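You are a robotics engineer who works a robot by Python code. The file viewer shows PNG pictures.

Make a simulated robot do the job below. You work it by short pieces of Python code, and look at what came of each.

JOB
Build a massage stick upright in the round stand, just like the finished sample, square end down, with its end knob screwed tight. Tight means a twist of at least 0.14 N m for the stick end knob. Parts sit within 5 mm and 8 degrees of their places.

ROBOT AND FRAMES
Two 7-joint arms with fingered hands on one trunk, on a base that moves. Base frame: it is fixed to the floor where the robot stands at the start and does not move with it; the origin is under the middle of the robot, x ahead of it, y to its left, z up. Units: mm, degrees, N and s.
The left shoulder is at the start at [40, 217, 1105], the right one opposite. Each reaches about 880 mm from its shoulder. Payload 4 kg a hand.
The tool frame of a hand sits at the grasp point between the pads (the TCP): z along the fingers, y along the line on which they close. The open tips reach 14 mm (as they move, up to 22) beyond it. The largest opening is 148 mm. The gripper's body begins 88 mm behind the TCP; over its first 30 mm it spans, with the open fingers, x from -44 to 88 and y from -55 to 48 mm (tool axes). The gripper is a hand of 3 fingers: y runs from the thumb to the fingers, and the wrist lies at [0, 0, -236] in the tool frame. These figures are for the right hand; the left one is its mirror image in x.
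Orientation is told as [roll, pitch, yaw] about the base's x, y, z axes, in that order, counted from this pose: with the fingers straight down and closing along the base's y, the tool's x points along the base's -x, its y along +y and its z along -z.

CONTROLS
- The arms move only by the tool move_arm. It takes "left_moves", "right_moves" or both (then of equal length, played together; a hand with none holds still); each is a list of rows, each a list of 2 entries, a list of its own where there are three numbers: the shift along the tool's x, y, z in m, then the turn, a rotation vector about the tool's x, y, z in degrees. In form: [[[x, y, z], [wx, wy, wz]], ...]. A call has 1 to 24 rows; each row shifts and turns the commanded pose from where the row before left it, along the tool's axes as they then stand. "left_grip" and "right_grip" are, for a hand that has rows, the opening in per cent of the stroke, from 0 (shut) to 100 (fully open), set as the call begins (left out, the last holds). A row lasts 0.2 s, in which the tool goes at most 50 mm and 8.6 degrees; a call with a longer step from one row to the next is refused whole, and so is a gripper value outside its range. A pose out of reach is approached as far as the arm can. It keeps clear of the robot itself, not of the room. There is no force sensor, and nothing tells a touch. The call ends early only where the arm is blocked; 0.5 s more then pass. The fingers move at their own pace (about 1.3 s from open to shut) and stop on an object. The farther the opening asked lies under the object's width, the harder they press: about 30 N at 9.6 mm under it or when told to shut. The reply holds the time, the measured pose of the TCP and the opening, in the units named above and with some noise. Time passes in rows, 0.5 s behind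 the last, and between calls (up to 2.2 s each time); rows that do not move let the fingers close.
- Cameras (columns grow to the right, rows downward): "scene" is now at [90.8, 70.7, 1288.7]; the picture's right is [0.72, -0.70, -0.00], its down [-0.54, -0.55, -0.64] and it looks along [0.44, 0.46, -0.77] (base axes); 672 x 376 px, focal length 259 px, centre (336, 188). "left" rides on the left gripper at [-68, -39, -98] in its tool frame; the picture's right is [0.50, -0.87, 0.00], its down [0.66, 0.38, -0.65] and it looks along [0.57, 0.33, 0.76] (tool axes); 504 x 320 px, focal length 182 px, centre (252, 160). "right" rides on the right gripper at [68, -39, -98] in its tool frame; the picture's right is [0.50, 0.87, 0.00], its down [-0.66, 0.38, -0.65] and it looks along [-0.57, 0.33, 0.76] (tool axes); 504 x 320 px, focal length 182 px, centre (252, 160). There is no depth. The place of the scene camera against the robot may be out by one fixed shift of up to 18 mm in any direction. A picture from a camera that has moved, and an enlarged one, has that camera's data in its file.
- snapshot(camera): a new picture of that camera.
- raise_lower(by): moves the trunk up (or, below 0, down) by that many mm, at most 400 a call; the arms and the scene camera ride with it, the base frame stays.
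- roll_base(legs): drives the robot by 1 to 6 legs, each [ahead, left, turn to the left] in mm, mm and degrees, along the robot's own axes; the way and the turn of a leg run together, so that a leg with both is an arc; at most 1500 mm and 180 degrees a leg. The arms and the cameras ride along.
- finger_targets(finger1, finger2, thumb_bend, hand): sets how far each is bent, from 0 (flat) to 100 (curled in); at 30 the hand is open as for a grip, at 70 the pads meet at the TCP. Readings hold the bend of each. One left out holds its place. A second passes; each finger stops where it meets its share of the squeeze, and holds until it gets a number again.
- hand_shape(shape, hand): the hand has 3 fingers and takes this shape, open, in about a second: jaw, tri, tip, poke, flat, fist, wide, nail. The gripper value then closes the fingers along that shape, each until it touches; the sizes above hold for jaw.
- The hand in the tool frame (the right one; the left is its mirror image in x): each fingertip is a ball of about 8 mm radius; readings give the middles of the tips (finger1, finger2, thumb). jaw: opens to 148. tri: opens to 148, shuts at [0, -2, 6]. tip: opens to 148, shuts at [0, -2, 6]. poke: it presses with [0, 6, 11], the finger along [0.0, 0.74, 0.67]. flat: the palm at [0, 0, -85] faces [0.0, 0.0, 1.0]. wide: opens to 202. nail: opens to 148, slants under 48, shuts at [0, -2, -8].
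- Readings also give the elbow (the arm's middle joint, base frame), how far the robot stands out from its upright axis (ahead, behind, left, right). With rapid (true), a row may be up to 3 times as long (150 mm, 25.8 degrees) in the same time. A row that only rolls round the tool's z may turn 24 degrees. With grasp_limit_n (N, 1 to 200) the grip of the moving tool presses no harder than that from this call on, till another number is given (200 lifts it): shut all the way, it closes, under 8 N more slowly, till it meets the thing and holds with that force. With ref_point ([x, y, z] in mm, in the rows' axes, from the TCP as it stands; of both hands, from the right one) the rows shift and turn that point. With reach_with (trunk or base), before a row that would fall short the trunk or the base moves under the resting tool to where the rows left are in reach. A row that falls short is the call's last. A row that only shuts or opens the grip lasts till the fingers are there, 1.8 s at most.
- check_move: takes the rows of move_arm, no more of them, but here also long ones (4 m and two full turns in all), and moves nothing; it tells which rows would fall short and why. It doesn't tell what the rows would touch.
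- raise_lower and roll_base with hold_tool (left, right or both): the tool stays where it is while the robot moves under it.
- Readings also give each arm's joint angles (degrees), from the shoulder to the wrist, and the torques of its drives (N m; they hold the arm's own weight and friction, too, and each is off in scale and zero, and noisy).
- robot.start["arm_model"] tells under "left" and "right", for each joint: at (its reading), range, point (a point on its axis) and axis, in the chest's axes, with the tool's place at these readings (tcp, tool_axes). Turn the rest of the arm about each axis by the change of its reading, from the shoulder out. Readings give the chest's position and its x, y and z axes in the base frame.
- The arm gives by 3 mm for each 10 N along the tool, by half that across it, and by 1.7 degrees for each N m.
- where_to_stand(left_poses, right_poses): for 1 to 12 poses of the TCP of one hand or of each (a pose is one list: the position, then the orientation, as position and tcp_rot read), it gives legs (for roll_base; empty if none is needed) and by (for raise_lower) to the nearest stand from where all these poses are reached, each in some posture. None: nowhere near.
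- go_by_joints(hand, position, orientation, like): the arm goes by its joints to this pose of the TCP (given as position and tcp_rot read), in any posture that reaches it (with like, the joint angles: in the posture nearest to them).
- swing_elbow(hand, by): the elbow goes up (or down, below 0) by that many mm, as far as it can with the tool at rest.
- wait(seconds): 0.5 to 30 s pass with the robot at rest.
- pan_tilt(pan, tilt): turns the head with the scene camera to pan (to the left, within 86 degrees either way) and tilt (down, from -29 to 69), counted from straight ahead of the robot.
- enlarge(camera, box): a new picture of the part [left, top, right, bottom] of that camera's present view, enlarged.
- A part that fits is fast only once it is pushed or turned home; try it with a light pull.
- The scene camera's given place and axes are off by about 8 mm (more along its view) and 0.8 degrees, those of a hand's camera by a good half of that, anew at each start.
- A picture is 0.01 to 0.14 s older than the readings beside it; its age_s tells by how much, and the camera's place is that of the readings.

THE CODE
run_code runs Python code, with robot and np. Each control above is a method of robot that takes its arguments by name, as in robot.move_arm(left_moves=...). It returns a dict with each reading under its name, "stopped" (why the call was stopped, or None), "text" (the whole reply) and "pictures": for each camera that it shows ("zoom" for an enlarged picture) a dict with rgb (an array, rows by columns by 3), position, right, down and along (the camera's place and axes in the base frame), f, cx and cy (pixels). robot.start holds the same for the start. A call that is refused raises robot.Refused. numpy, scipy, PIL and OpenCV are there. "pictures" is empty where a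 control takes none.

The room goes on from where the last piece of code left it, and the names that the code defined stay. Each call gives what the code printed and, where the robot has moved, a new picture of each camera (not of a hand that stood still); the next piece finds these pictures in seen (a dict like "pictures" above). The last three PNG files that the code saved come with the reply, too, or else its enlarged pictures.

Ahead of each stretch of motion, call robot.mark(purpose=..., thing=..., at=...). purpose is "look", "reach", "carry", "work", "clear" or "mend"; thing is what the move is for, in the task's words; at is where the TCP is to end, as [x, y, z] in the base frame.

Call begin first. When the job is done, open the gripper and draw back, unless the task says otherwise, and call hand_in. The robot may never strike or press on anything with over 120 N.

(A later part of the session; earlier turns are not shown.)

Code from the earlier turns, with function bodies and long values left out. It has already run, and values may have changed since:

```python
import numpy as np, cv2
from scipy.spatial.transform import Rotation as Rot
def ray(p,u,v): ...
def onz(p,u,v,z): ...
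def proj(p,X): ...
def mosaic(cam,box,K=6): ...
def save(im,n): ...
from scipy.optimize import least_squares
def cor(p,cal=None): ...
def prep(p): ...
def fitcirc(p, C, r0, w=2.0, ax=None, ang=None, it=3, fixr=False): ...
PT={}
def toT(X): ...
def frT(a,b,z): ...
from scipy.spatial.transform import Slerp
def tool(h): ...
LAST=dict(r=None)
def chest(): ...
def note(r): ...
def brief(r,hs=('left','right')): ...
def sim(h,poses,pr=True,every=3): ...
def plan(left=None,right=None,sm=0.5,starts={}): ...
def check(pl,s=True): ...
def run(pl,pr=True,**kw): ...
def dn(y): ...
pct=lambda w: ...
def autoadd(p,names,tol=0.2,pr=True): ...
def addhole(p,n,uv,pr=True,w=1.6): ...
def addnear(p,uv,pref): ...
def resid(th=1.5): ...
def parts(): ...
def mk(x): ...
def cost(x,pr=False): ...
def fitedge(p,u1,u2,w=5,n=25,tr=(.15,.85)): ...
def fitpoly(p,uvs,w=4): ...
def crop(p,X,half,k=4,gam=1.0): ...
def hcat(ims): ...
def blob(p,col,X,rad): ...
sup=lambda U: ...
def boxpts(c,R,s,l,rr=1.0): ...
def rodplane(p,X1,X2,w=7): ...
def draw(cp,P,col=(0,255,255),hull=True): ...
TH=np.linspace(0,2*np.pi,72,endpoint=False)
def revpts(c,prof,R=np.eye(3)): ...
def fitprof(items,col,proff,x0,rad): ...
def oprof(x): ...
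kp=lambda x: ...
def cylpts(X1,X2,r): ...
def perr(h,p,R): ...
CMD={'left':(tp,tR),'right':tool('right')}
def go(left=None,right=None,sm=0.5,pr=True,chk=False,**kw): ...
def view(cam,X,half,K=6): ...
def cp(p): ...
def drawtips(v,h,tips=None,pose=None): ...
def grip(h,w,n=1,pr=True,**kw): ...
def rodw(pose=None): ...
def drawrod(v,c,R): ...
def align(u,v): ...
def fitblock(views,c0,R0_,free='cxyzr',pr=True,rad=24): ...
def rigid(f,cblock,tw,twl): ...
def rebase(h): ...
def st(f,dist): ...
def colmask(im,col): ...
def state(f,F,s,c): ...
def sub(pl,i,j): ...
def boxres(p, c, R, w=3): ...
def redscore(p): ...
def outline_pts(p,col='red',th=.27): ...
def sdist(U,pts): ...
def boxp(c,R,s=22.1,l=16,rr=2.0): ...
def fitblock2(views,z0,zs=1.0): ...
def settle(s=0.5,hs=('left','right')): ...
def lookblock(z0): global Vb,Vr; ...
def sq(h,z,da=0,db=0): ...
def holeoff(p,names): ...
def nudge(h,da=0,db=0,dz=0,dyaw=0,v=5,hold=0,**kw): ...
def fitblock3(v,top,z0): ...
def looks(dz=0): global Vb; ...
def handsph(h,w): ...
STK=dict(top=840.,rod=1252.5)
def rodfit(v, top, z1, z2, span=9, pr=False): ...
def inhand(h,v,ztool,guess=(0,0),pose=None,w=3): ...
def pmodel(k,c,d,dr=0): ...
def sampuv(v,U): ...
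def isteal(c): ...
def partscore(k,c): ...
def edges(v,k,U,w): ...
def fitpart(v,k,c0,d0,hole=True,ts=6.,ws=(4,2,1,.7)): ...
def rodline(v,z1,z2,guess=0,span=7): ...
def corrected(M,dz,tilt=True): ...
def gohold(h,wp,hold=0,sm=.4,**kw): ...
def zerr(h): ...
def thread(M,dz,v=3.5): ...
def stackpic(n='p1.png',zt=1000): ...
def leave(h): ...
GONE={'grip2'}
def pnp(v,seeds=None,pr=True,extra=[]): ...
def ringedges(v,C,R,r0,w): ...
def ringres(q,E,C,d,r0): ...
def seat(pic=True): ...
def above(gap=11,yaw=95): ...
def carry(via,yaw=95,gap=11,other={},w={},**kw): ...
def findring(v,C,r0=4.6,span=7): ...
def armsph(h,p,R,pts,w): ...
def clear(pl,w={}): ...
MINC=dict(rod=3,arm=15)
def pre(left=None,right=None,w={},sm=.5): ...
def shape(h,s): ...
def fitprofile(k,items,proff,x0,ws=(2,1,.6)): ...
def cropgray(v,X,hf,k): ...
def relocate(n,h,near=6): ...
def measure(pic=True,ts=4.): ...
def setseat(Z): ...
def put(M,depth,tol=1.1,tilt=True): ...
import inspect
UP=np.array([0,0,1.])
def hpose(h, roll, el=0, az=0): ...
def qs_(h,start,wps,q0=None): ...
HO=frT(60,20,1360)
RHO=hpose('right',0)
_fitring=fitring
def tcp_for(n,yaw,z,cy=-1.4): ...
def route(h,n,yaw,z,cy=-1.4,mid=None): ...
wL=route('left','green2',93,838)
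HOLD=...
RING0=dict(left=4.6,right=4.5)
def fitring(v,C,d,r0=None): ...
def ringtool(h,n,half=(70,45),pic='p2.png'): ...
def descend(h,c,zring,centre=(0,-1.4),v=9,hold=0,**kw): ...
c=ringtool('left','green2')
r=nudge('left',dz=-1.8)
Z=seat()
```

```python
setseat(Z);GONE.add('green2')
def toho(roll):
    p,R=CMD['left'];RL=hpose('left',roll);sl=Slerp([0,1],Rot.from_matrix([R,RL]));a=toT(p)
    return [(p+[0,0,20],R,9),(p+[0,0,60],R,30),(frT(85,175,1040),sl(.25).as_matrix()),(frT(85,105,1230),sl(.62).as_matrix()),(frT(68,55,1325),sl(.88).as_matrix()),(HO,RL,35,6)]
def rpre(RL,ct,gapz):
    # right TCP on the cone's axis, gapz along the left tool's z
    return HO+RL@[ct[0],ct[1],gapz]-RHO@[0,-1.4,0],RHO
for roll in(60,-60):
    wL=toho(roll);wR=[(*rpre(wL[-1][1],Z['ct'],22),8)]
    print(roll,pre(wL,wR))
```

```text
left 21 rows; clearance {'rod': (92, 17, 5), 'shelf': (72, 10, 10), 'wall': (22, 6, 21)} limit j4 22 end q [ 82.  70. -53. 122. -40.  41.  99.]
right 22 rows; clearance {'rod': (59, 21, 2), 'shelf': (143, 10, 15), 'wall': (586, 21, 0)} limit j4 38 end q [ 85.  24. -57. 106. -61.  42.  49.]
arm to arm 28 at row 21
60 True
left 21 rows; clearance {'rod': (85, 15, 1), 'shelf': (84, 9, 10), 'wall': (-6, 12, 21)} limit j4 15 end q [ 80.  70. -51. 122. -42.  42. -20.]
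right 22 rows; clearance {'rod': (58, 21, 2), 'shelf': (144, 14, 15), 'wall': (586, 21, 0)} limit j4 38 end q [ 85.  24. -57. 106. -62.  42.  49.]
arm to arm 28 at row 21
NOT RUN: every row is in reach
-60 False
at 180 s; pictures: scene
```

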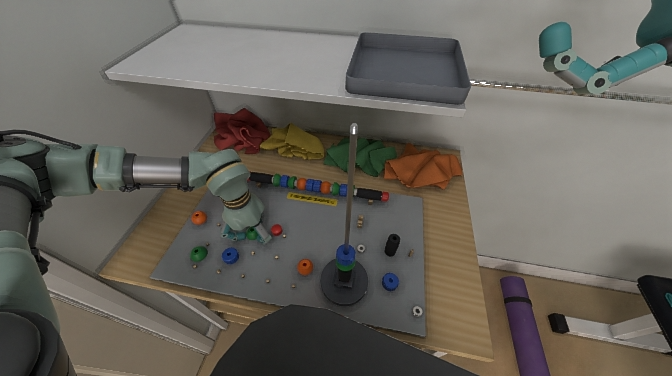

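```python
wL=toho(60);wR=[(*rpre(wL[-1][1],Z['ct'],22),8)]
robot.mark(purpose='carry',thing='green cone (to turn it over)',at=HO.tolist())
r=go(left=wL,right=wR)
def facing(pic='p1.png'):
    pl,Rl=tool('left');pr_,Rr=tool('right')
    v=view('left',pl+Rl@[0,0,-14],(60,45));C,d,e,E=fitring(v,pl+Rl@(HOLD['c']+HOLD['d']*19.3),Rl@HOLD['d']);print('left: ring',Rl.T@(C-pl),np.degrees(Rl.T@d)[:2],'res %.3f'%e)
    Cw=C-d*18.6
    w=view('right',Cw,(70,50));q=cor(w)
    # find the bore in the wide face
    Ra=align(UP,-d+[1e-7,0,0]);u=proj(q,Cw);sc=q['f']/((Cw-q['position'])@q['along']);th=TH[::2];D=np.c_[np.cos(th),np.sin(th),0*th]@Ra.T
    Ui=proj(q,Cw+D*3.6)-u;Uo=proj(q,Cw+D*5.8)-u;g=np.arange(-9*sc,9*sc,1.5);G=np.stack(np.meshgrid(g,g),-1).reshape(-1,1,2)+u
    ci,co=sampuv(w,G+Ui),sampuv(w,G+Uo);s=np.clip(np.log(co.sum(-1)+20)-np.log(ci.sum(-1)+20),-.3,.35);b=G[s.mean(1).argmax(),0];o,dd=ray(q,*b);C1=o+dd*((Cw-o)@dd)
    C2,d2,e2,E2=fitring(w,C1,-d);ct,dt=Rr.T@(C2-pr_),Rr.T@d2
    print('right: ring',ct,'tilt',np.degrees(dt[:2]),'res %.3f'%e2,'| expected',Rr.T@(Cw-pr_),np.degrees(Rr.T@-d)[:2])
    a=cp(w);a['rgb']=(255*(a['rgb']/255.)**.7).astype(np.uint8);draw(a,pmodel('neerg',C2-d2*19.3,d2)[0],(255,255,0))
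    for e_ in E2: cv2.circle(a['rgb'],tuple(int(x) for x in e_),1,(255,0,255),-1)
    save(hcat([a,v]),pic);return ct,dt
ct,dt=facing()
```

```text
t 185.4 stopped None chest z 1236.9
  left T [  59.1   17.3 1359.2] rot [90.0, 30.1, -161.7] w 31.9 q [ 83.  70. -54. 123. -40.  39. 100.] elbowT [ -71.1  471.3 1236.3]
     tips [[-20.4, 11.5, -8.0], [19.4, 11.0, -9.0], [0.4, -23.9, -7.8]] tq [10.04, 1.27, 5.93, -1.23, 0.33, -0.53, -0.04]
  right T [  58.8   -2.1 1359.9] rot [80.0, -89.7, 28.1] w 47.5 q [ 84.  25. -58. 107. -62.  41.  50.] elbowT [ -52.9 -452.2 1224.5]
     tips [[26.7, 14.6, -7.6], [-26.6, 15.6, -8.3], [0.3, -31.1, -8.1]] tq [20.96, -1.65, 6.71, -0.03, 0.3, -0.65, -0.07]
   left err ([-0.79, -2.16, -1.31], [-0.04, -0.2, 0.01])
   right err ([-0.57, 1.41, -1.66], [-0.04, 0.26, -0.09])
left: ring [-10.6  -5.1 -33.3] [ 4.  10.4] res 0.079
right: ring [32.  -0.4 10.2] tilt [-13.8  11.1] res 0.100 | expected [13.9  5.3 33.4] [11.  -1.9]
at 185 s; pictures: scene, right, left, p1.png
```

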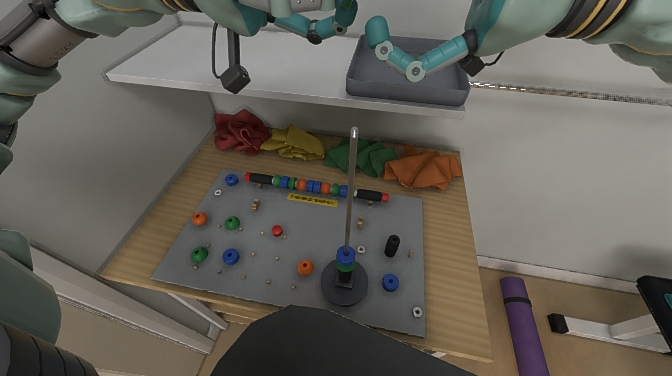

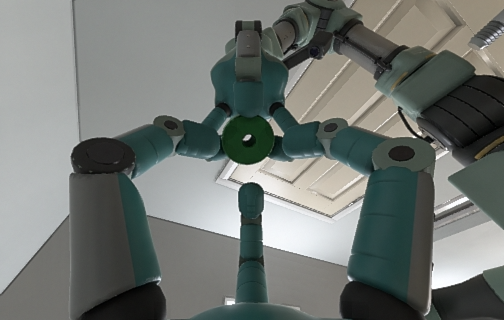

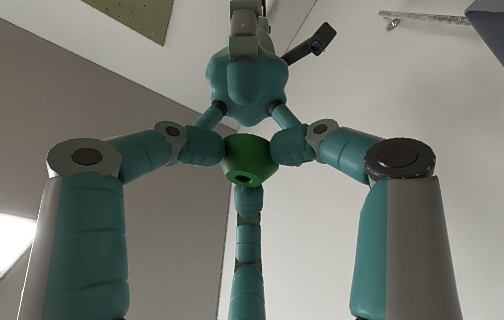

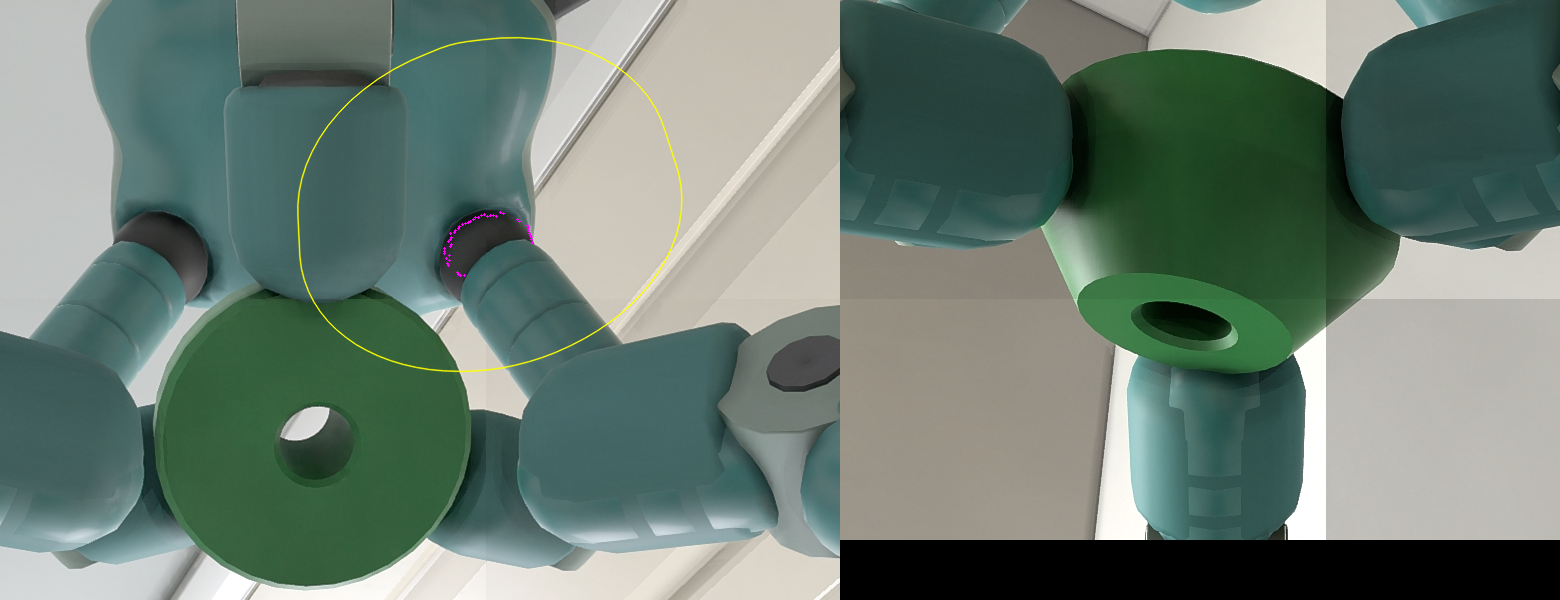

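```python
pl,Rl=tool('left');pr_,Rr=tool('right')
vl=view('left',pl+Rl@[0,0,-14],(41,35));vr=view('right',pl,(41,40))
def gam(v,g=.65):
    a=cp(v);a['rgb']=(255*(a['rgb']/255.)**g).astype(np.uint8);return a
save(cv2.resize(hcat([gam(vr),gam(vl)]),None,fx=1.8,fy=1.8,interpolation=cv2.INTER_CUBIC),'p1.png')
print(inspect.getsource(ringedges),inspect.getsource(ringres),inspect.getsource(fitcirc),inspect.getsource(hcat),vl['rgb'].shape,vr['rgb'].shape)
```

```text
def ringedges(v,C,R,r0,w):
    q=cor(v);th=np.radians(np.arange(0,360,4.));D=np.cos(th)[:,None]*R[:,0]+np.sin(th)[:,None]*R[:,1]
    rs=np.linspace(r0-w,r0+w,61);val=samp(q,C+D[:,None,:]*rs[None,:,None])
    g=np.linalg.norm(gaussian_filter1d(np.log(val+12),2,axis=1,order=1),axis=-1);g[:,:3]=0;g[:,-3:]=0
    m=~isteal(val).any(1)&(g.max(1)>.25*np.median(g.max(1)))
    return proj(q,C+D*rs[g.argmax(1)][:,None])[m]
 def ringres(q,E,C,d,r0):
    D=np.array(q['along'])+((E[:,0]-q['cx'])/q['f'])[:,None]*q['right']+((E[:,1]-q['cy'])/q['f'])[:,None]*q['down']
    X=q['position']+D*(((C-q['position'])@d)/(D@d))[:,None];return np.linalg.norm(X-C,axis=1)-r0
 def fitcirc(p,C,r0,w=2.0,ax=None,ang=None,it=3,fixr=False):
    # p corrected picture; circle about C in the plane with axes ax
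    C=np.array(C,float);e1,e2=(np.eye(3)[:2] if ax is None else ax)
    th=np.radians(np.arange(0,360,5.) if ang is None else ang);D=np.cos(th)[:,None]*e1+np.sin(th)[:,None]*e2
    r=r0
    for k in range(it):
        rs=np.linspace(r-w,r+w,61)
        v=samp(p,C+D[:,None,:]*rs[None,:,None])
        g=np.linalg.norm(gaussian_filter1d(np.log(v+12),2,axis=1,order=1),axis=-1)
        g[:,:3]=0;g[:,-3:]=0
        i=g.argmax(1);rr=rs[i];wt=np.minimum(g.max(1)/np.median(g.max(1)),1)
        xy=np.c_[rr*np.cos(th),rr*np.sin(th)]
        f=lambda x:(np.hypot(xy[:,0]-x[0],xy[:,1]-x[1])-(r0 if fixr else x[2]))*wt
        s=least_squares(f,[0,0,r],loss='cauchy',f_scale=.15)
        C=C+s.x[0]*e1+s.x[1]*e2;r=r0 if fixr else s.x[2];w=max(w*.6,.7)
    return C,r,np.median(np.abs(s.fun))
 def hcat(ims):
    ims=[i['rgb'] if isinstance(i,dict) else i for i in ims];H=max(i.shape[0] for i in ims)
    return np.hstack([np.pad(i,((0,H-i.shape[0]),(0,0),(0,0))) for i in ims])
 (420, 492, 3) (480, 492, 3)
at 185 s; pictures: p1.png
```

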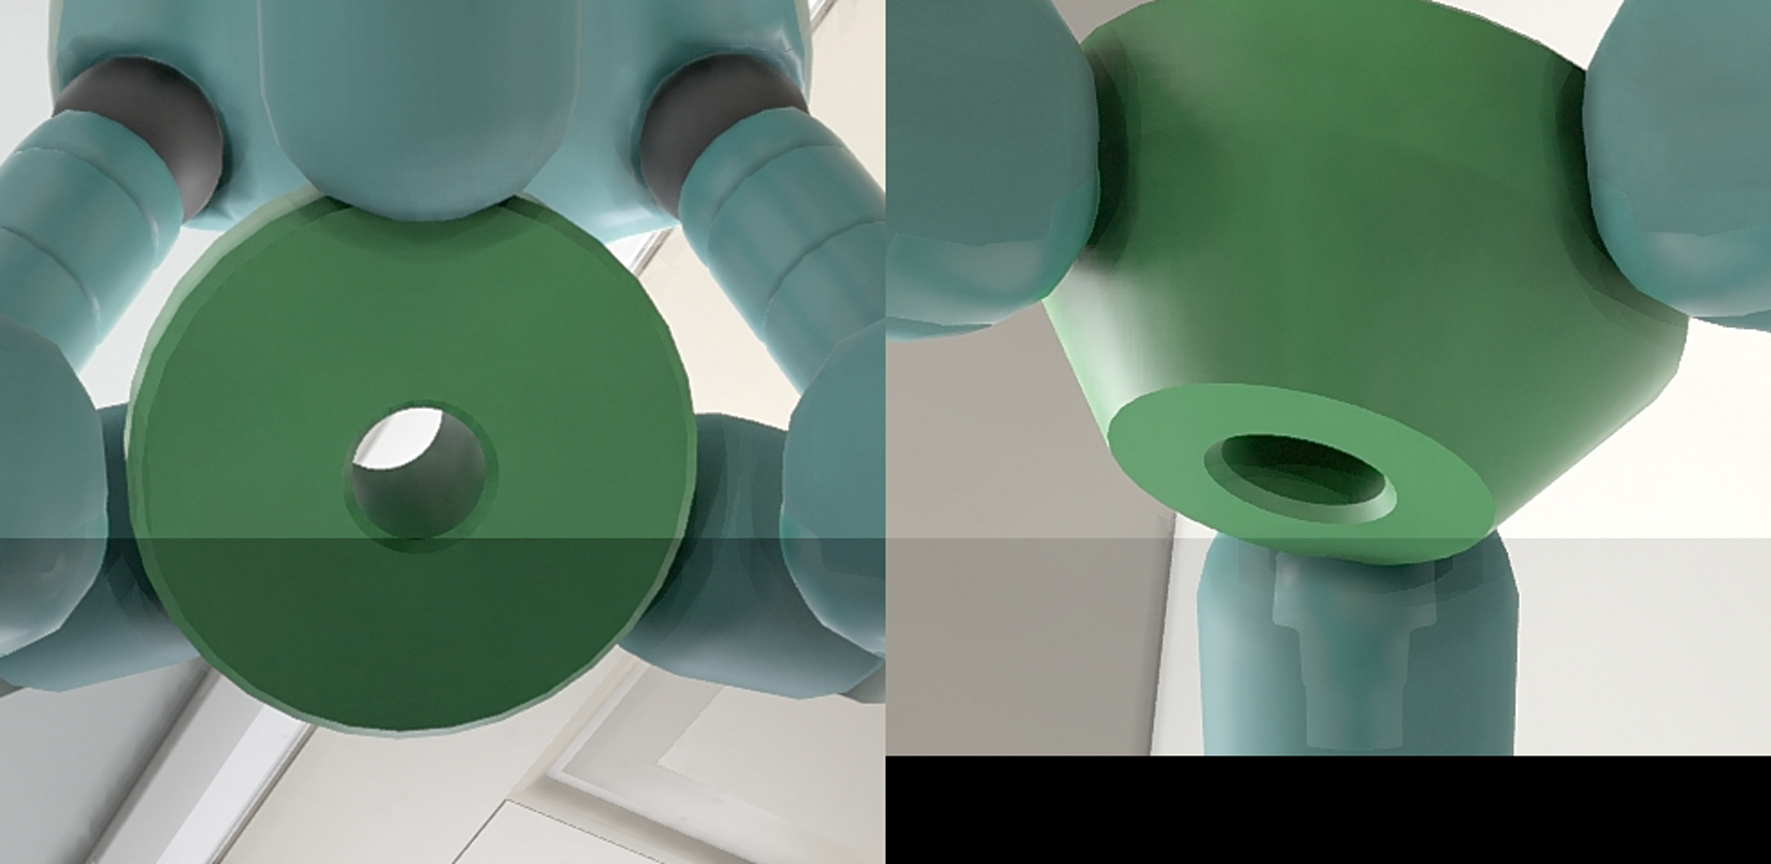

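```python
def fitfaces(v,rings,C,d):
    # rings: (pixels, radius, depth below the face)
    q=cor(v);R=align(UP,d+[1e-7,0,0])
    def ps(x): dd=d+np.radians(x[3])*R[:,0]+np.radians(x[4])*R[:,1];return C+x[:3],dd/np.linalg.norm(dd)
    def f(x):
        c,dd=ps(x);return np.concatenate([ringres(q,np.array(E),c-dd*z,dd,r0) for E,r0,z in rings])
    s=least_squares(f,np.zeros(5),loss='soft_l1',f_scale=.2);return (*ps(s.x),np.median(np.abs(s.fun)))
def refine(v,C,d,rings,ws=(1.,.6,.4)):
    for w in ws:
        R=align(UP,d+[1e-7,0,0]);rs=[(ringedges(v,C-d*z,R,r0,w),r0,z) for r0,z in rings];C,d,e=fitfaces(v,rs,C,d)
    return C,d,e,np.vstack([r_[0] for r_ in rs])
L=lambda P:(np.array(P,float)-[885.6,0])/1.8;Rr_=lambda P:np.array(P,float)/1.8
Cn,dn_,e=fitfaces(vl,[(L([(1108,432),(1225,383),(1350,402),(1450,455),(1494,510),(1400,565),(1250,540),(1150,490)]),10.8,0),(L([(1221,453),(1265,434),(1340,448),(1385,483),(1345,505),(1270,492)]),4.6,.7)],pl+Rl@[3,3,-18],Rl@np.array([.3,.2,-.93]))
print('left cam: narrow face',Rl.T@(Cn-pl),Rl.T@dn_,e)
Cn,dn_,e,El=refine(vl,Cn,dn_,[(10.8,0),(4.6,.7)]);print('left cam: narrow face',Rl.T@(Cn-pl),np.round(Rl.T@dn_,3).tolist(),e,'wide',Rl.T@(Cn-dn_*20-pl))
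Cw,dw,e=fitfaces(vr,[(Rr_([(147,450),(200,290),(400,730),(688,450),(600,640),(230,655),(620,265)]),18.5,0),(Rr_([(352,470),(420,407),(486,470),(420,540)]),4.5,.7),(Rr_([(353,457),(385,470),(420,460),(438,432)]),4.5,19.3)],Cn-dn_*20,-dn_)
print('right cam: wide face in left tool',Rl.T@(Cw-pl),np.round(Rl.T@-dw,3).tolist(),e,'in right tool',Rr.T@(Cw-pr_),np.round(Rr.T@dw,3).tolist())
a,b=gam(vr),gam(vl);draw(a,pmodel('neerg',Cw-dw*20,dw)[0]);draw(b,pmodel('green',Cn-dn_*20,dn_)[0]);save(cv2.resize(hcat([a,b]),None,fx=1.8,fy=1.8),'p1.png')
for t in LAST['r']['left_fingertips']:
    X=pl+Rl@t-(Cn-dn_*20);print('tip: height over wide face %.1f radius %.1f'%(X@dn_,np.linalg.norm(X-dn_*(X@dn_))))
```

```text
left cam: narrow face [  4.1   4.3 -16. ] [ 0.2  0.3 -0.9] 0.04748052512540113
left cam: narrow face [  4.3   4.4 -15.7] [0.169, 0.322, -0.931] 0.06841554121242766 wide [ 0.9 -2.1  2.9]
right cam: wide face in left tool [ 2.  -1.3  6.3] [0.151, 0.357, -0.922] 0.17156615656755747 in right tool [ 0.7 -3.1 12.1] [0.384, -0.053, -0.922]
tip: height over wide face 10.9 radius 25.2
tip: height over wide face 18.4 radius 17.7
tip: height over wide face 2.9 radius 24.2
at 185 s; pictures: p1.png
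```

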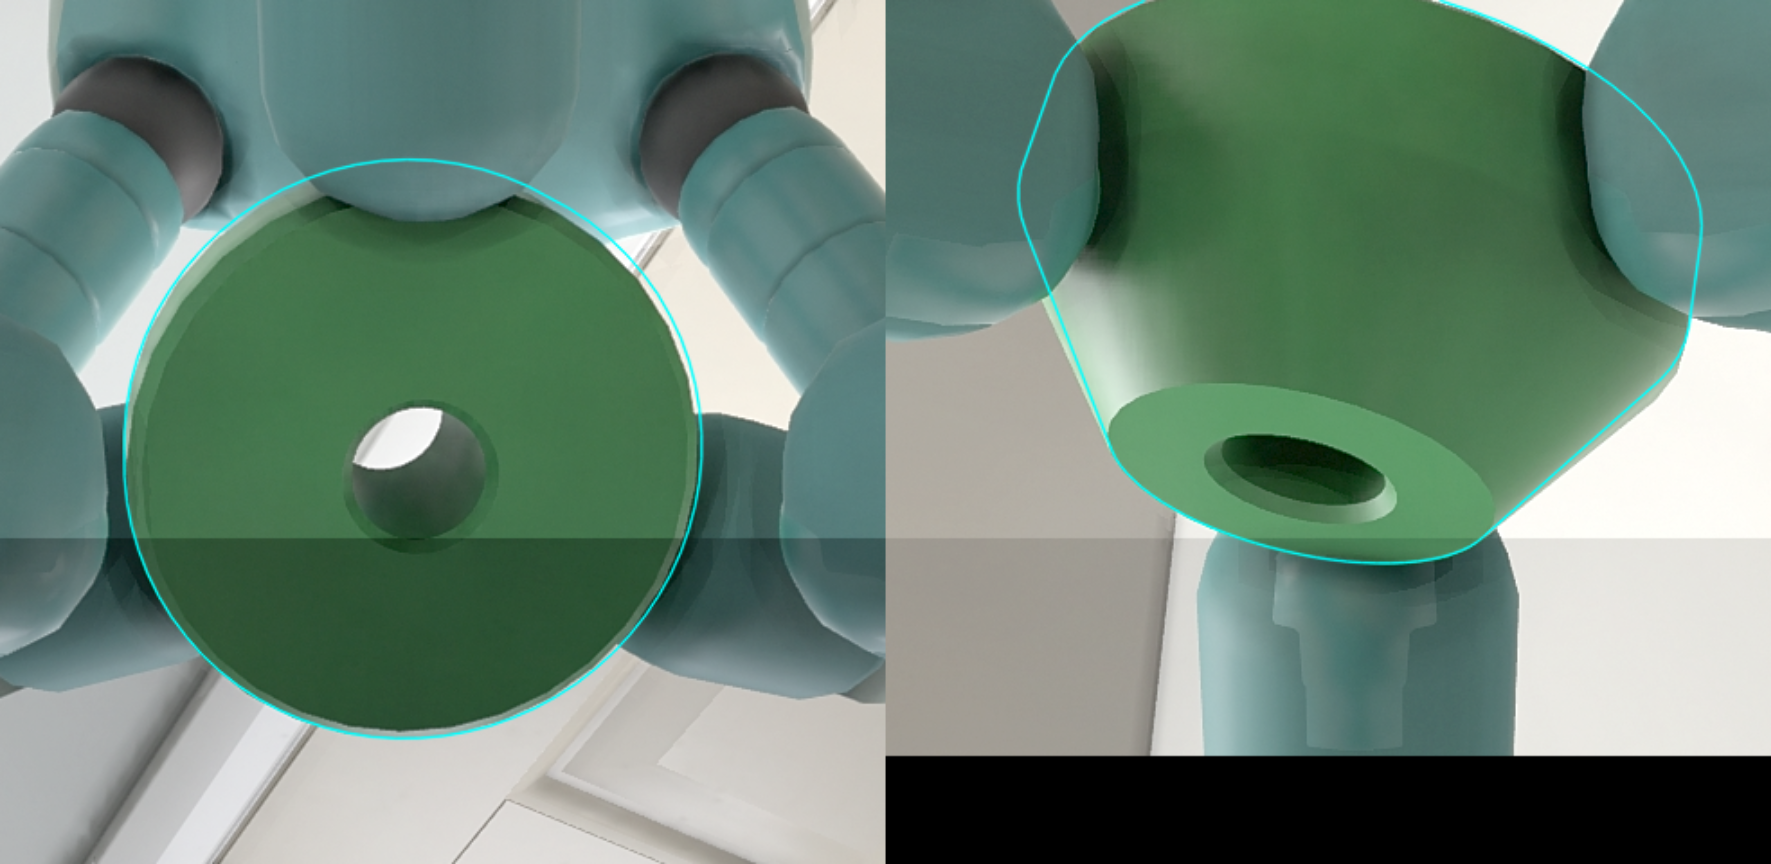

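```python
C1,d1,e,E=refine(vr,Cw,dw,[(4.5,.7),(18.5,0)],ws=(.6,.4));print(Rr.T@(C1-pr_),np.round(Rr.T@d1,3).tolist(),e)
Ra=align(UP,d1)
for r0,z in((4.5,.7),(5.2,0),(18.5,0),(19.5,1.)):
    print(r0,fitcirc(cor(vr),C1-d1*z,r0,w=.4,ax=(Ra[:,0],Ra[:,1]),it=1)[1:])
Ra=align(UP,dn_)
for r0,z in((4.6,.7),(5.3,0),(10.8,0)):
    print(r0,fitcirc(cor(vl),Cn-dn_*z,r0,w=.4,ax=(Ra[:,0],Ra[:,1]),it=1)[1:])
def takepose(C,d,zface):
    pc,Rc=CMD['right'];pm,Rm=tool('right');Q=align(Rm[:,2],-d);return C-Q@Rm@[0,-1.4,zface]+(pc-pm),Q@Rc
dm=(d1-dn_);dm/=np.linalg.norm(dm)
wR=[(*takepose(C1,dm,6),8,7),(*takepose(C1,dm,-12.3),6)]
MINC['arm']=-8;print(pre(None,wR));MINC['arm']=15
p,R=wR[-1][:2]
for t in LAST['r']['right_fingertips']: print([round(float(np.linalg.norm(p+R@t-(pl+Rl@u))),1) for u in LAST['r']['left_fingertips']])
```

```text
[ 1.7 -3.6  9.7] [0.308, -0.039, -0.951] 0.10577509177946576
4.5 (np.float64(4.549163715257413), np.float64(0.02024200410378052))
5.2 (np.float64(5.130555555927899), np.float64(0.061487254060298646))
18.5 (np.float64(18.464983610489753), np.float64(0.05750052213800259))
19.5 (np.float64(19.24186779686253), np.float64(0.06675195746431455))
4.6 (np.float64(4.484258664684585), np.float64(0.046400506660148645))
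5.3 (np.float64(5.386800893158946), np.float64(0.024784337169141038))
10.8 (np.float64(10.88026761240532), np.float64(0.0343378471766376))
right 9 rows; clearance {'rod': (41, 5, 2), 'shelf': (121, 4, 15), 'wall': (556, 8, 0)} limit j4 36 end q [ 67.  15. -49. 107. -57.  33.  38.]
arm to arm 8 at row 8
True
[25.7, 49.1, 25.7]
[37.4, 35.8, 58.8]
[58.0, 31.3, 33.1]
at 185 s; pictures: scene
```

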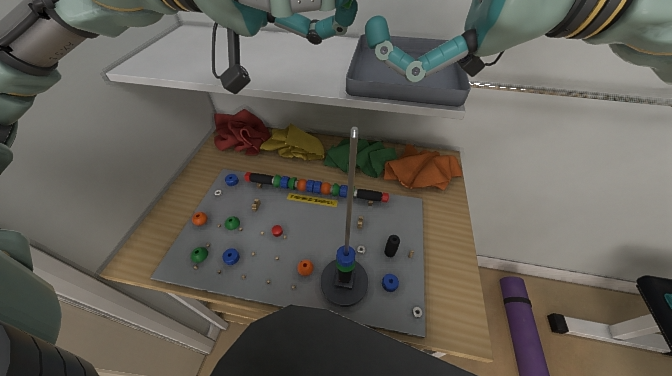

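```python
dm=(dw-dn_);dm/=np.linalg.norm(dm);Cm=(C1+Cw)/2
wR=[(*takepose(Cm,dm,5),8,7.5),(*takepose(Cm,dm,-12.3),7)]
robot.mark(purpose='reach',thing='green cone (from the wide side)',at=wR[-1][0].tolist())
r=gohold('right',wR)
print(r['left_fingertips'],r['left_grip_width'],r['right_fingertips'])
def both(Cn,dn_,Cw,dw):
    pl,Rl=tool('left');pr_,Rr=tool('right')
    vl=view('left',pl+Rl@[0,0,-10],(55,40));vr=view('right',Cw,(55,45))
    Cn,dn_,e,El=refine(vl,Cn,dn_,[(10.85,0),(4.6,.7)],ws=(2,1.2,.6,.4));print('left cam: narrow face',Rl.T@(Cn-pl),np.round(Rl.T@dn_,3).tolist(),'%.3f'%e,'wide face in right tool',Rr.T@(Cn-dn_*20-pr_),np.round(Rr.T@-dn_,3).tolist())
    Cw,dw,e,E=fitring(vr,Cw-dw*.7,dw);print('right cam: ring',Rr.T@(Cw-pr_),np.round(Rr.T@dw,3).tolist(),'%.3f'%e);Cw=Cw+dw*.7
    Cw,dw,e,E=refine(vr,Cw,dw,[(4.5,.7),(18.5,0)],ws=(1,.6,.4));print('right cam: face',Rr.T@(Cw-pr_),np.round(Rr.T@dw,3).tolist(),'%.3f'%e)
    a,b=gam(vr),gam(vl);draw(a,pmodel('neerg',Cw-dw*20,dw)[0]);draw(b,pmodel('green',Cn-dn_*20,dn_)[0])
    for im,EE in((a,E),(b,El)):
        for e_ in EE: cv2.circle(im['rgb'],tuple(int(x) for x in e_),1,(255,0,255),-1)
    save(cv2.resize(hcat([a,b]),None,fx=1.4,fy=1.4),'p1.png');return Cn,dn_,Cw,dw
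Cn2,dn2,Cw2,dw2=both(Cn,dn_,Cm,dm)
```

```text
t 187.3 None w 47.5 err ([0.62, 0.5, -3.12], [0.2, 0.31, 0.16]) tq [21.88, -2.6, 5.52, 2.94, 0.2, -0.61, 0.02]
[[-20.3, 12.0, -9.0], [19.4, 11.0, -9.0], [0.4, -23.9, -7.8]] 31.9 [[26.7, 14.6, -7.6], [-26.6, 15.6, -8.3], [0.3, -31.1, -8.1]]
left cam: narrow face [  4.7   4.4 -15.7] [0.185, 0.325, -0.928] 0.076 wide face in right tool [ 1.9  0.2 -6.7] [-0.005, 0.031, -1.0]
right cam: ring [ 1.4 -0.7 -9.8] [-0.019, 0.04, -0.999] 0.028
right cam: face [  1.7  -0.9 -11. ] [-0.027, 0.041, -0.999] 0.047
at 187 s; pictures: scene, right, p1.png
```

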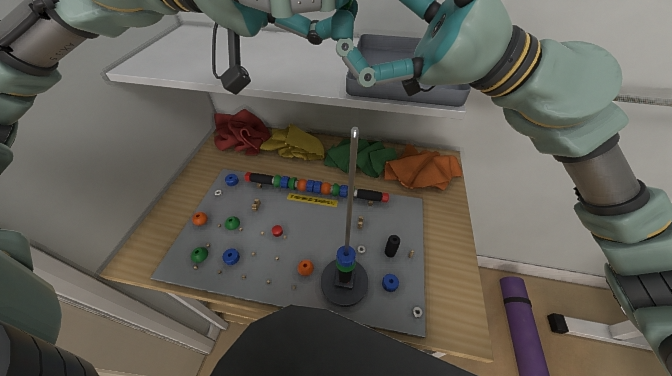

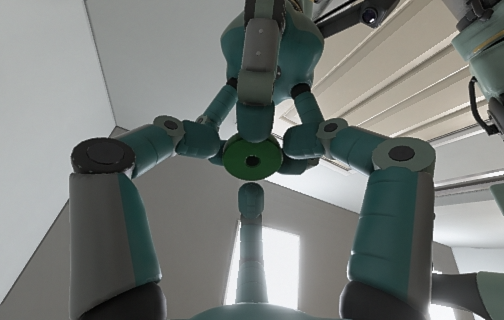

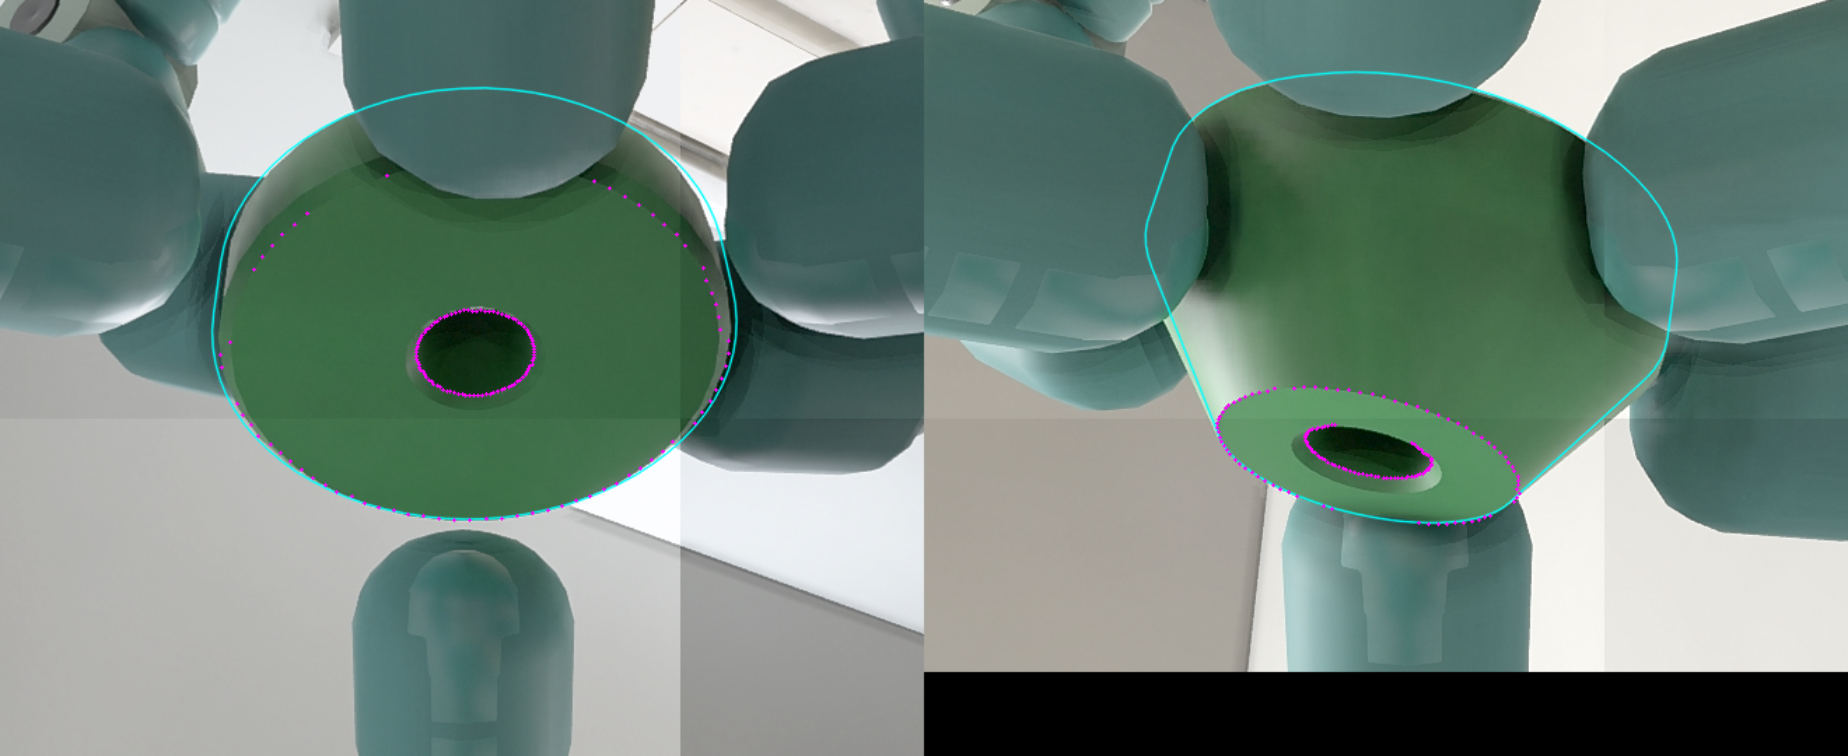

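```python
pr_,Rr=tool('right');Cf=pr_+Rr@[1.4,-.7,-10.5];df=Rr@np.array([-.017,.037,-1]);df/=np.linalg.norm(df)
r=gohold('right',[(*takepose(Cf,df,-12.9),4,3)])
vr=view('right',Cf,(41,45));C,d,e,E=fitring(vr,Cf-df*.7,df);pr_,Rr=tool('right');ct=Rr.T@(C-pr_);print(ct,np.degrees(Rr.T@d)[:2],e)
if abs(ct[2]+12.2)<1.6 and np.hypot(ct[0],ct[1]+1.4)<2.2:
    grip('right',0,1,grasp_limit_n=7)
    Cn2,dn2,Cw2,dw2=both(Cn2,dn2,C+d*.7,d)
```

```text
t 188.3 None w 47.5 err ([1.69, 0.51, -2.37], [0.21, 0.14, 0.17]) tq [21.66, -1.51, 5.48, 3.04, 0.21, -0.7, 0.06]
[ -0.1  -0.5 -12. ] [0.5 0. ] 0.020013759681189125
t 189.4 stopped None chest z 1237.4
  right T [  60.1   22.7 1362.4] rot [178.8, -68.9, -70.3] w 35.3 q [ 67.  16. -50. 110. -57.  28.  40.] elbowT [ -48.3 -399.7 1116.9]
     tips [[21.5, 12.5, -8.0], [-22.0, 13.3, -9.1], [0.7, -25.2, -7.2]] tq [21.5, -2.29, 5.38, 2.64, 0.22, -0.59, 0.02]
   err ([1.39, 0.86, -2.63], [0.24, 0.15, 0.18]) bend [66.0, 65.0, 53.0]
left cam: narrow face [ -3.3  -0.1 -24.7] [0.174, 0.358, -0.917] 0.125 wide face in right tool [11.9  3.8 -5.3] [0.037, -0.031, -0.999]
right cam: ring [ -0.2  -1.2 -13. ] [0.034, -0.014, -0.999] 0.020
right cam: face [  0.3  -1.5 -14.4] [0.022, -0.011, -1.0] 0.049
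at 189 s; pictures: scene, right, p1.png
```

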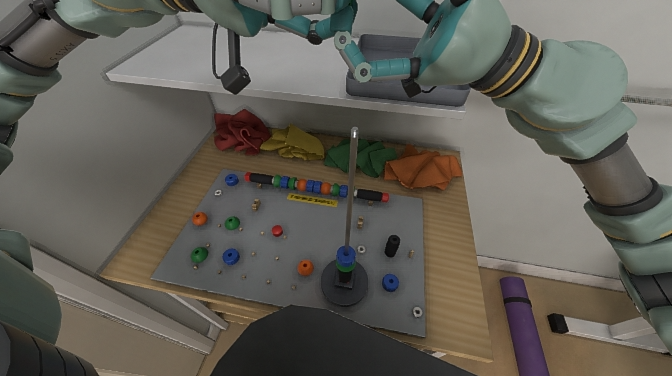

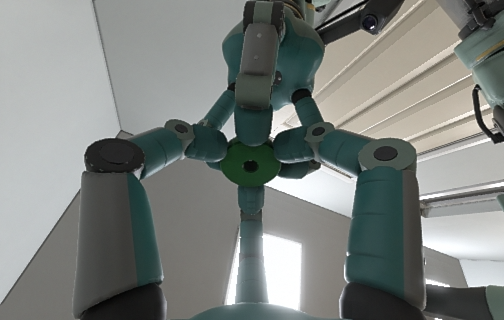

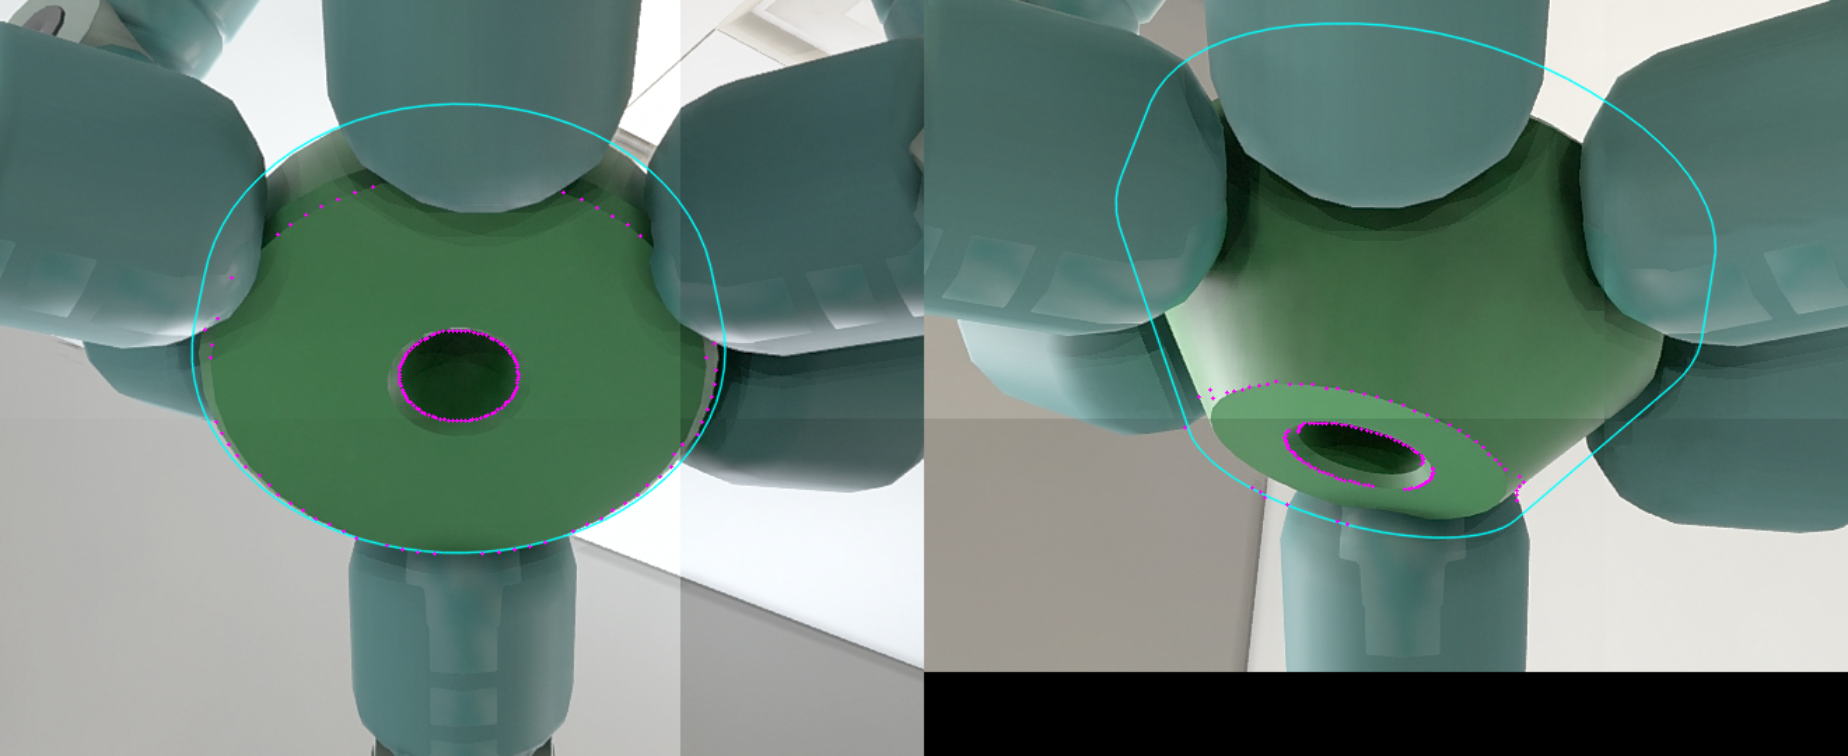

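```python
robot.mark(purpose='clear',thing='green cone',at=(CMD['left'][0]+CMD['left'][1]@[0,0,-50]).tolist())
grip('left',47,2,pr=False)
HOLD=dict(h='right',kind='neerg',ztop=-13.,name='green cone, wide end up')
Z=seat();print(LAST['r']['right_fingertips'],LAST['r']['right_grip_width'],LAST['r']['left_grip_width'])
setseat(Z)
p,R=CMD['left'];pt,Rt=tcp_for('orange1',60,850);sl=Slerp([0,1],Rot.from_matrix([R,Rt]))
wL=[(p+R@[0,0,-45],R,22),(frT(60,130,1290),sl(.25).as_matrix()),(frT(50,150,1120),sl(.7).as_matrix()),(frT(20,115,930),Rt),(pt,Rt,28)]
p,R=CMD['right'];pa,Ra=above(9);sl=Slerp([0,1],Rot.from_matrix([R,Ra]))
wR=[(p+R@[0,0,-8],R,4),(frT(35,-10,1335),sl(.5).as_matrix(),40,7),(pa+[0,0,18],Ra,40,7),(pa+[0,0,2],Ra,10),(pa,Ra,4)]
MINC['arm']=5;print(pre(wL,wR));MINC['arm']=15
```

```text
ring: top in tool [ -0.1  -1.3 -13.2] tilt [ 1.3 -1.4] res 0.019
outline: bottom in tool [-3.3  0.7  9. ] tilt [ 3.9 -2.7] n 74 res 0.10 dr 0.12
[[20.9, 12.7, -8.7], [-21.7, 12.1, -8.7], [0.7, -25.2, -7.2]] 35.3 47.8
left 23 rows; clearance {'rod': (25, 22, 12), 'shelf': (87, 14, 15), 'wall': (10, 3, 21)} limit j4 10 end q [  64.   49.  -92.  130. -149.  102.   32.]
right 23 rows; clearance {'rod': (22, 22, 8), 'shelf': (126, 2, 15), 'wall': (521, 20, 6)} limit j2 20 end q [136.  -3. -96.  86. -78. 105.  36.]
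arm to arm 8 at row 0
NOT RUN: every row is in reach
False
at 191 s; pictures: scene, left, p1.png
```

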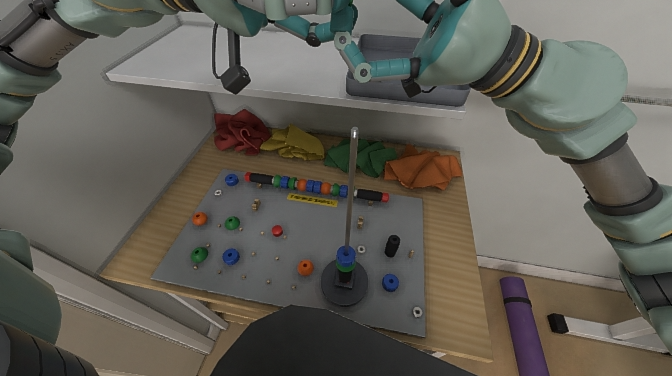

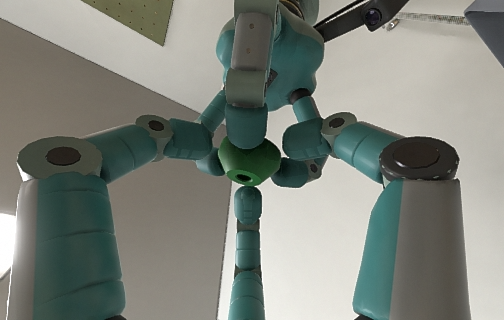

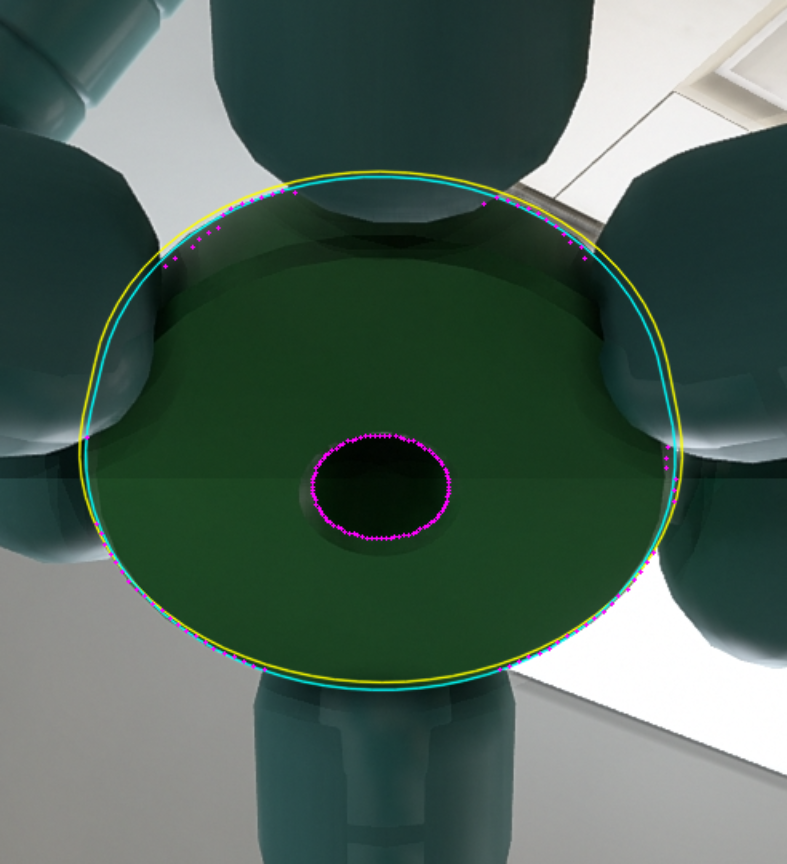

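```python
p,R=CMD['left'];zl=R[:,2];pt,Rt=tcp_for('orange1',60,850);sl=Slerp([0,1],Rot.from_matrix([R,Rt]))
wL=[(p-zl*15,R,6),(frT(70,75,1290),sl(.25).as_matrix(),40,6),(frT(65,135,1120),sl(.7).as_matrix()),(frT(20,115,930),Rt),(pt,Rt,28)]
p,R=CMD['right'];pa,Ra=above(9);sl=Slerp([0,1],Rot.from_matrix([R,Ra]))
wR=[(p+zl*35,R,13),(frT(30,-35,1335),sl(.5).as_matrix(),40,7),(pa+[0,0,18],Ra,40,7),(pa+[0,0,2],Ra,10),(pa,Ra,4)]
MINC['arm']=5;ok=pre(wL,wR);MINC['arm']=15
if ok:
    robot.mark(purpose='carry',thing=HOLD['name'],at=pa.tolist())
    r=go(left=wL,right=wR);M=measure()
```

```text
left 25 rows; clearance {'rod': (25, 24, 12), 'shelf': (74, 16, 15), 'wall': (23, 3, 21)} limit j4 10 end q [  68.   49.  -96.  130. -146.   99.   35.]
right 24 rows; clearance {'rod': (22, 23, 8), 'shelf': (126, 0, 15), 'wall': (521, 21, 6)} limit j2 20 end q [135.  -3. -95.  86. -80. 107.  36.]
arm to arm 8 at row 0
t 197.6 stopped None chest z 1234.4
  left T [ 10.5  94.8 849.8] rot [0.1, 0.2, 78.4] w 47.8 q [  69.   48.  -97.  131. -146.   99.   36.] elbowT [  10.   370.2 1138.7]
     tips [[-26.9, 15.1, -7.5], [27.7, 17.1, -7.8], [0.0, -30.7, -8.2]] tq [12.39, 3.15, 5.41, 2.34, 0.05, 0.02, -0.04]
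  right T [  -2.1    0.3 1263.4] rot [-1.3, 1.2, 113.4] w 35.6 q [135.  -2. -94.  87. -80. 107.  37.] elbowT [-101.7 -262.7 1493.2]
     tips [[20.9, 12.7, -8.7], [-22.4, 12.0, -8.6], [0.7, -25.2, -7.2]] tq [16.98, 5.0, 4.75, -5.32, 0.0, 0.07, 0.01]
   left err ([0.13, -1.55, 0.68], [-0.13, 0.17, 0.05])
   right err ([1.99, 0.53, -2.38], [0.19, 0.19, -0.02])
  right: n 90 res 0.02 | rod -2.26 slope 0.001 conf 4.8 | off 0.89 tilt -0.24
  scene: n 90 res 0.09 | rod 0.30 slope 0.000 conf 4.9 | off -0.70 tilt 0.89
offset T [-0.55, -0.76] tilt T [-0.32, 0.86] gap 6.4 / 4.5 in tool [-0.3 -0.9  6.3] soff [-3.7 -1.8 -1.9]
at 198 s; pictures: scene, right, left, p1.png
```

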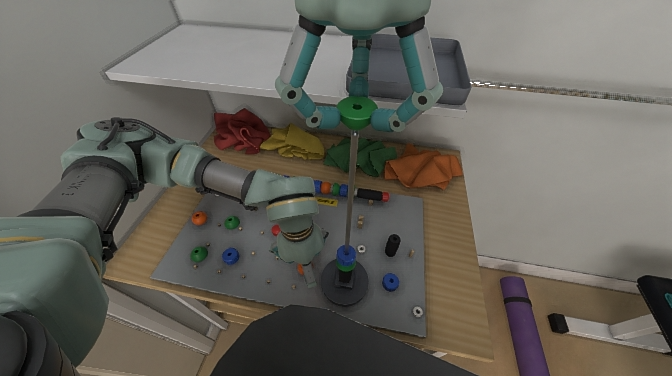

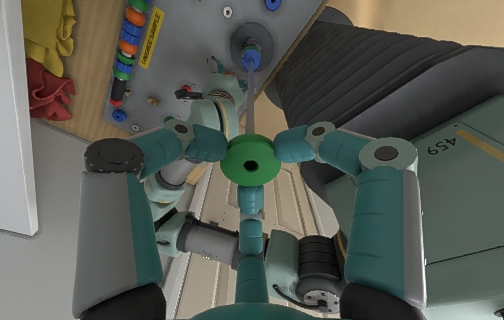

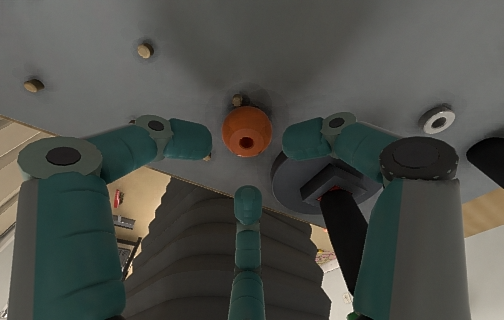

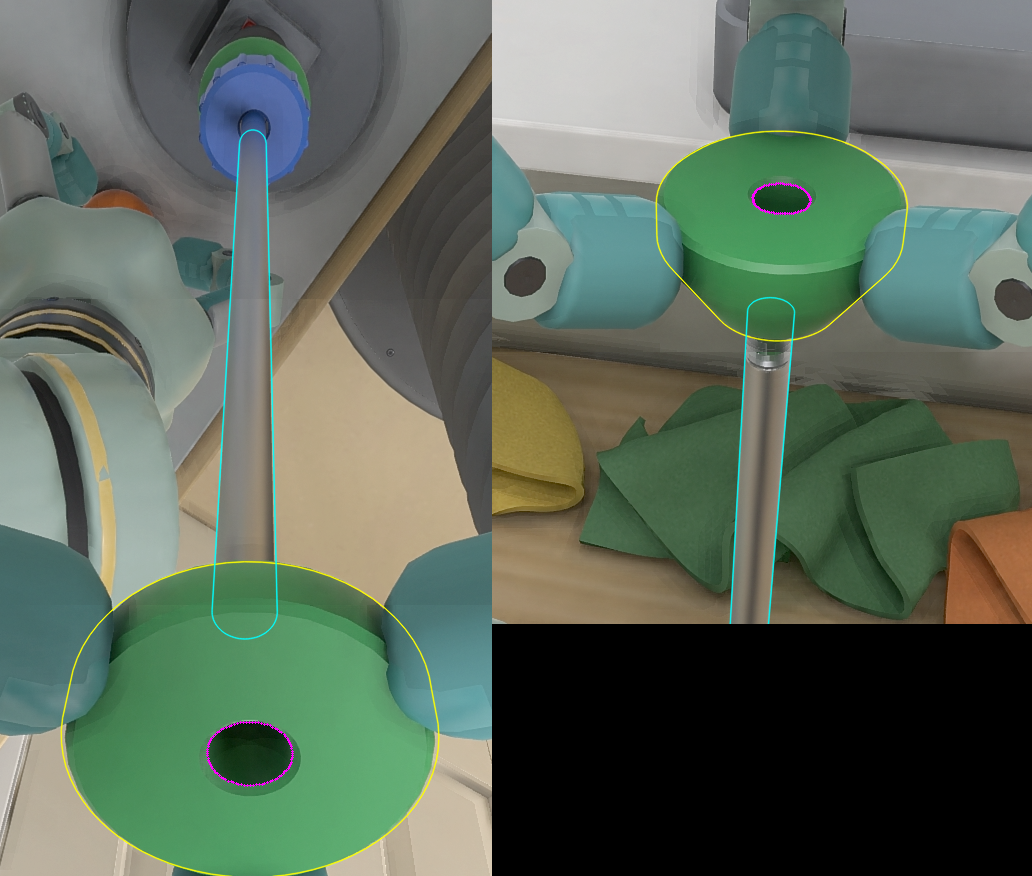

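```python
v=prep(mosaic('scene',[235,160,400,215]));save(cv2.resize(gam(v,.75)['rgb'],None,fx=1.9,fy=1.9,interpolation=cv2.INTER_CUBIC),'p1.png')
v=prep(mosaic('right',[100,0,175,130]));save(cv2.resize(np.rot90(gam(v,.8)['rgb']).copy(),None,fx=2,fy=2,interpolation=cv2.INTER_CUBIC),'p2.png')
```

```text
at 198 s; pictures: p1.png, p2.png
```

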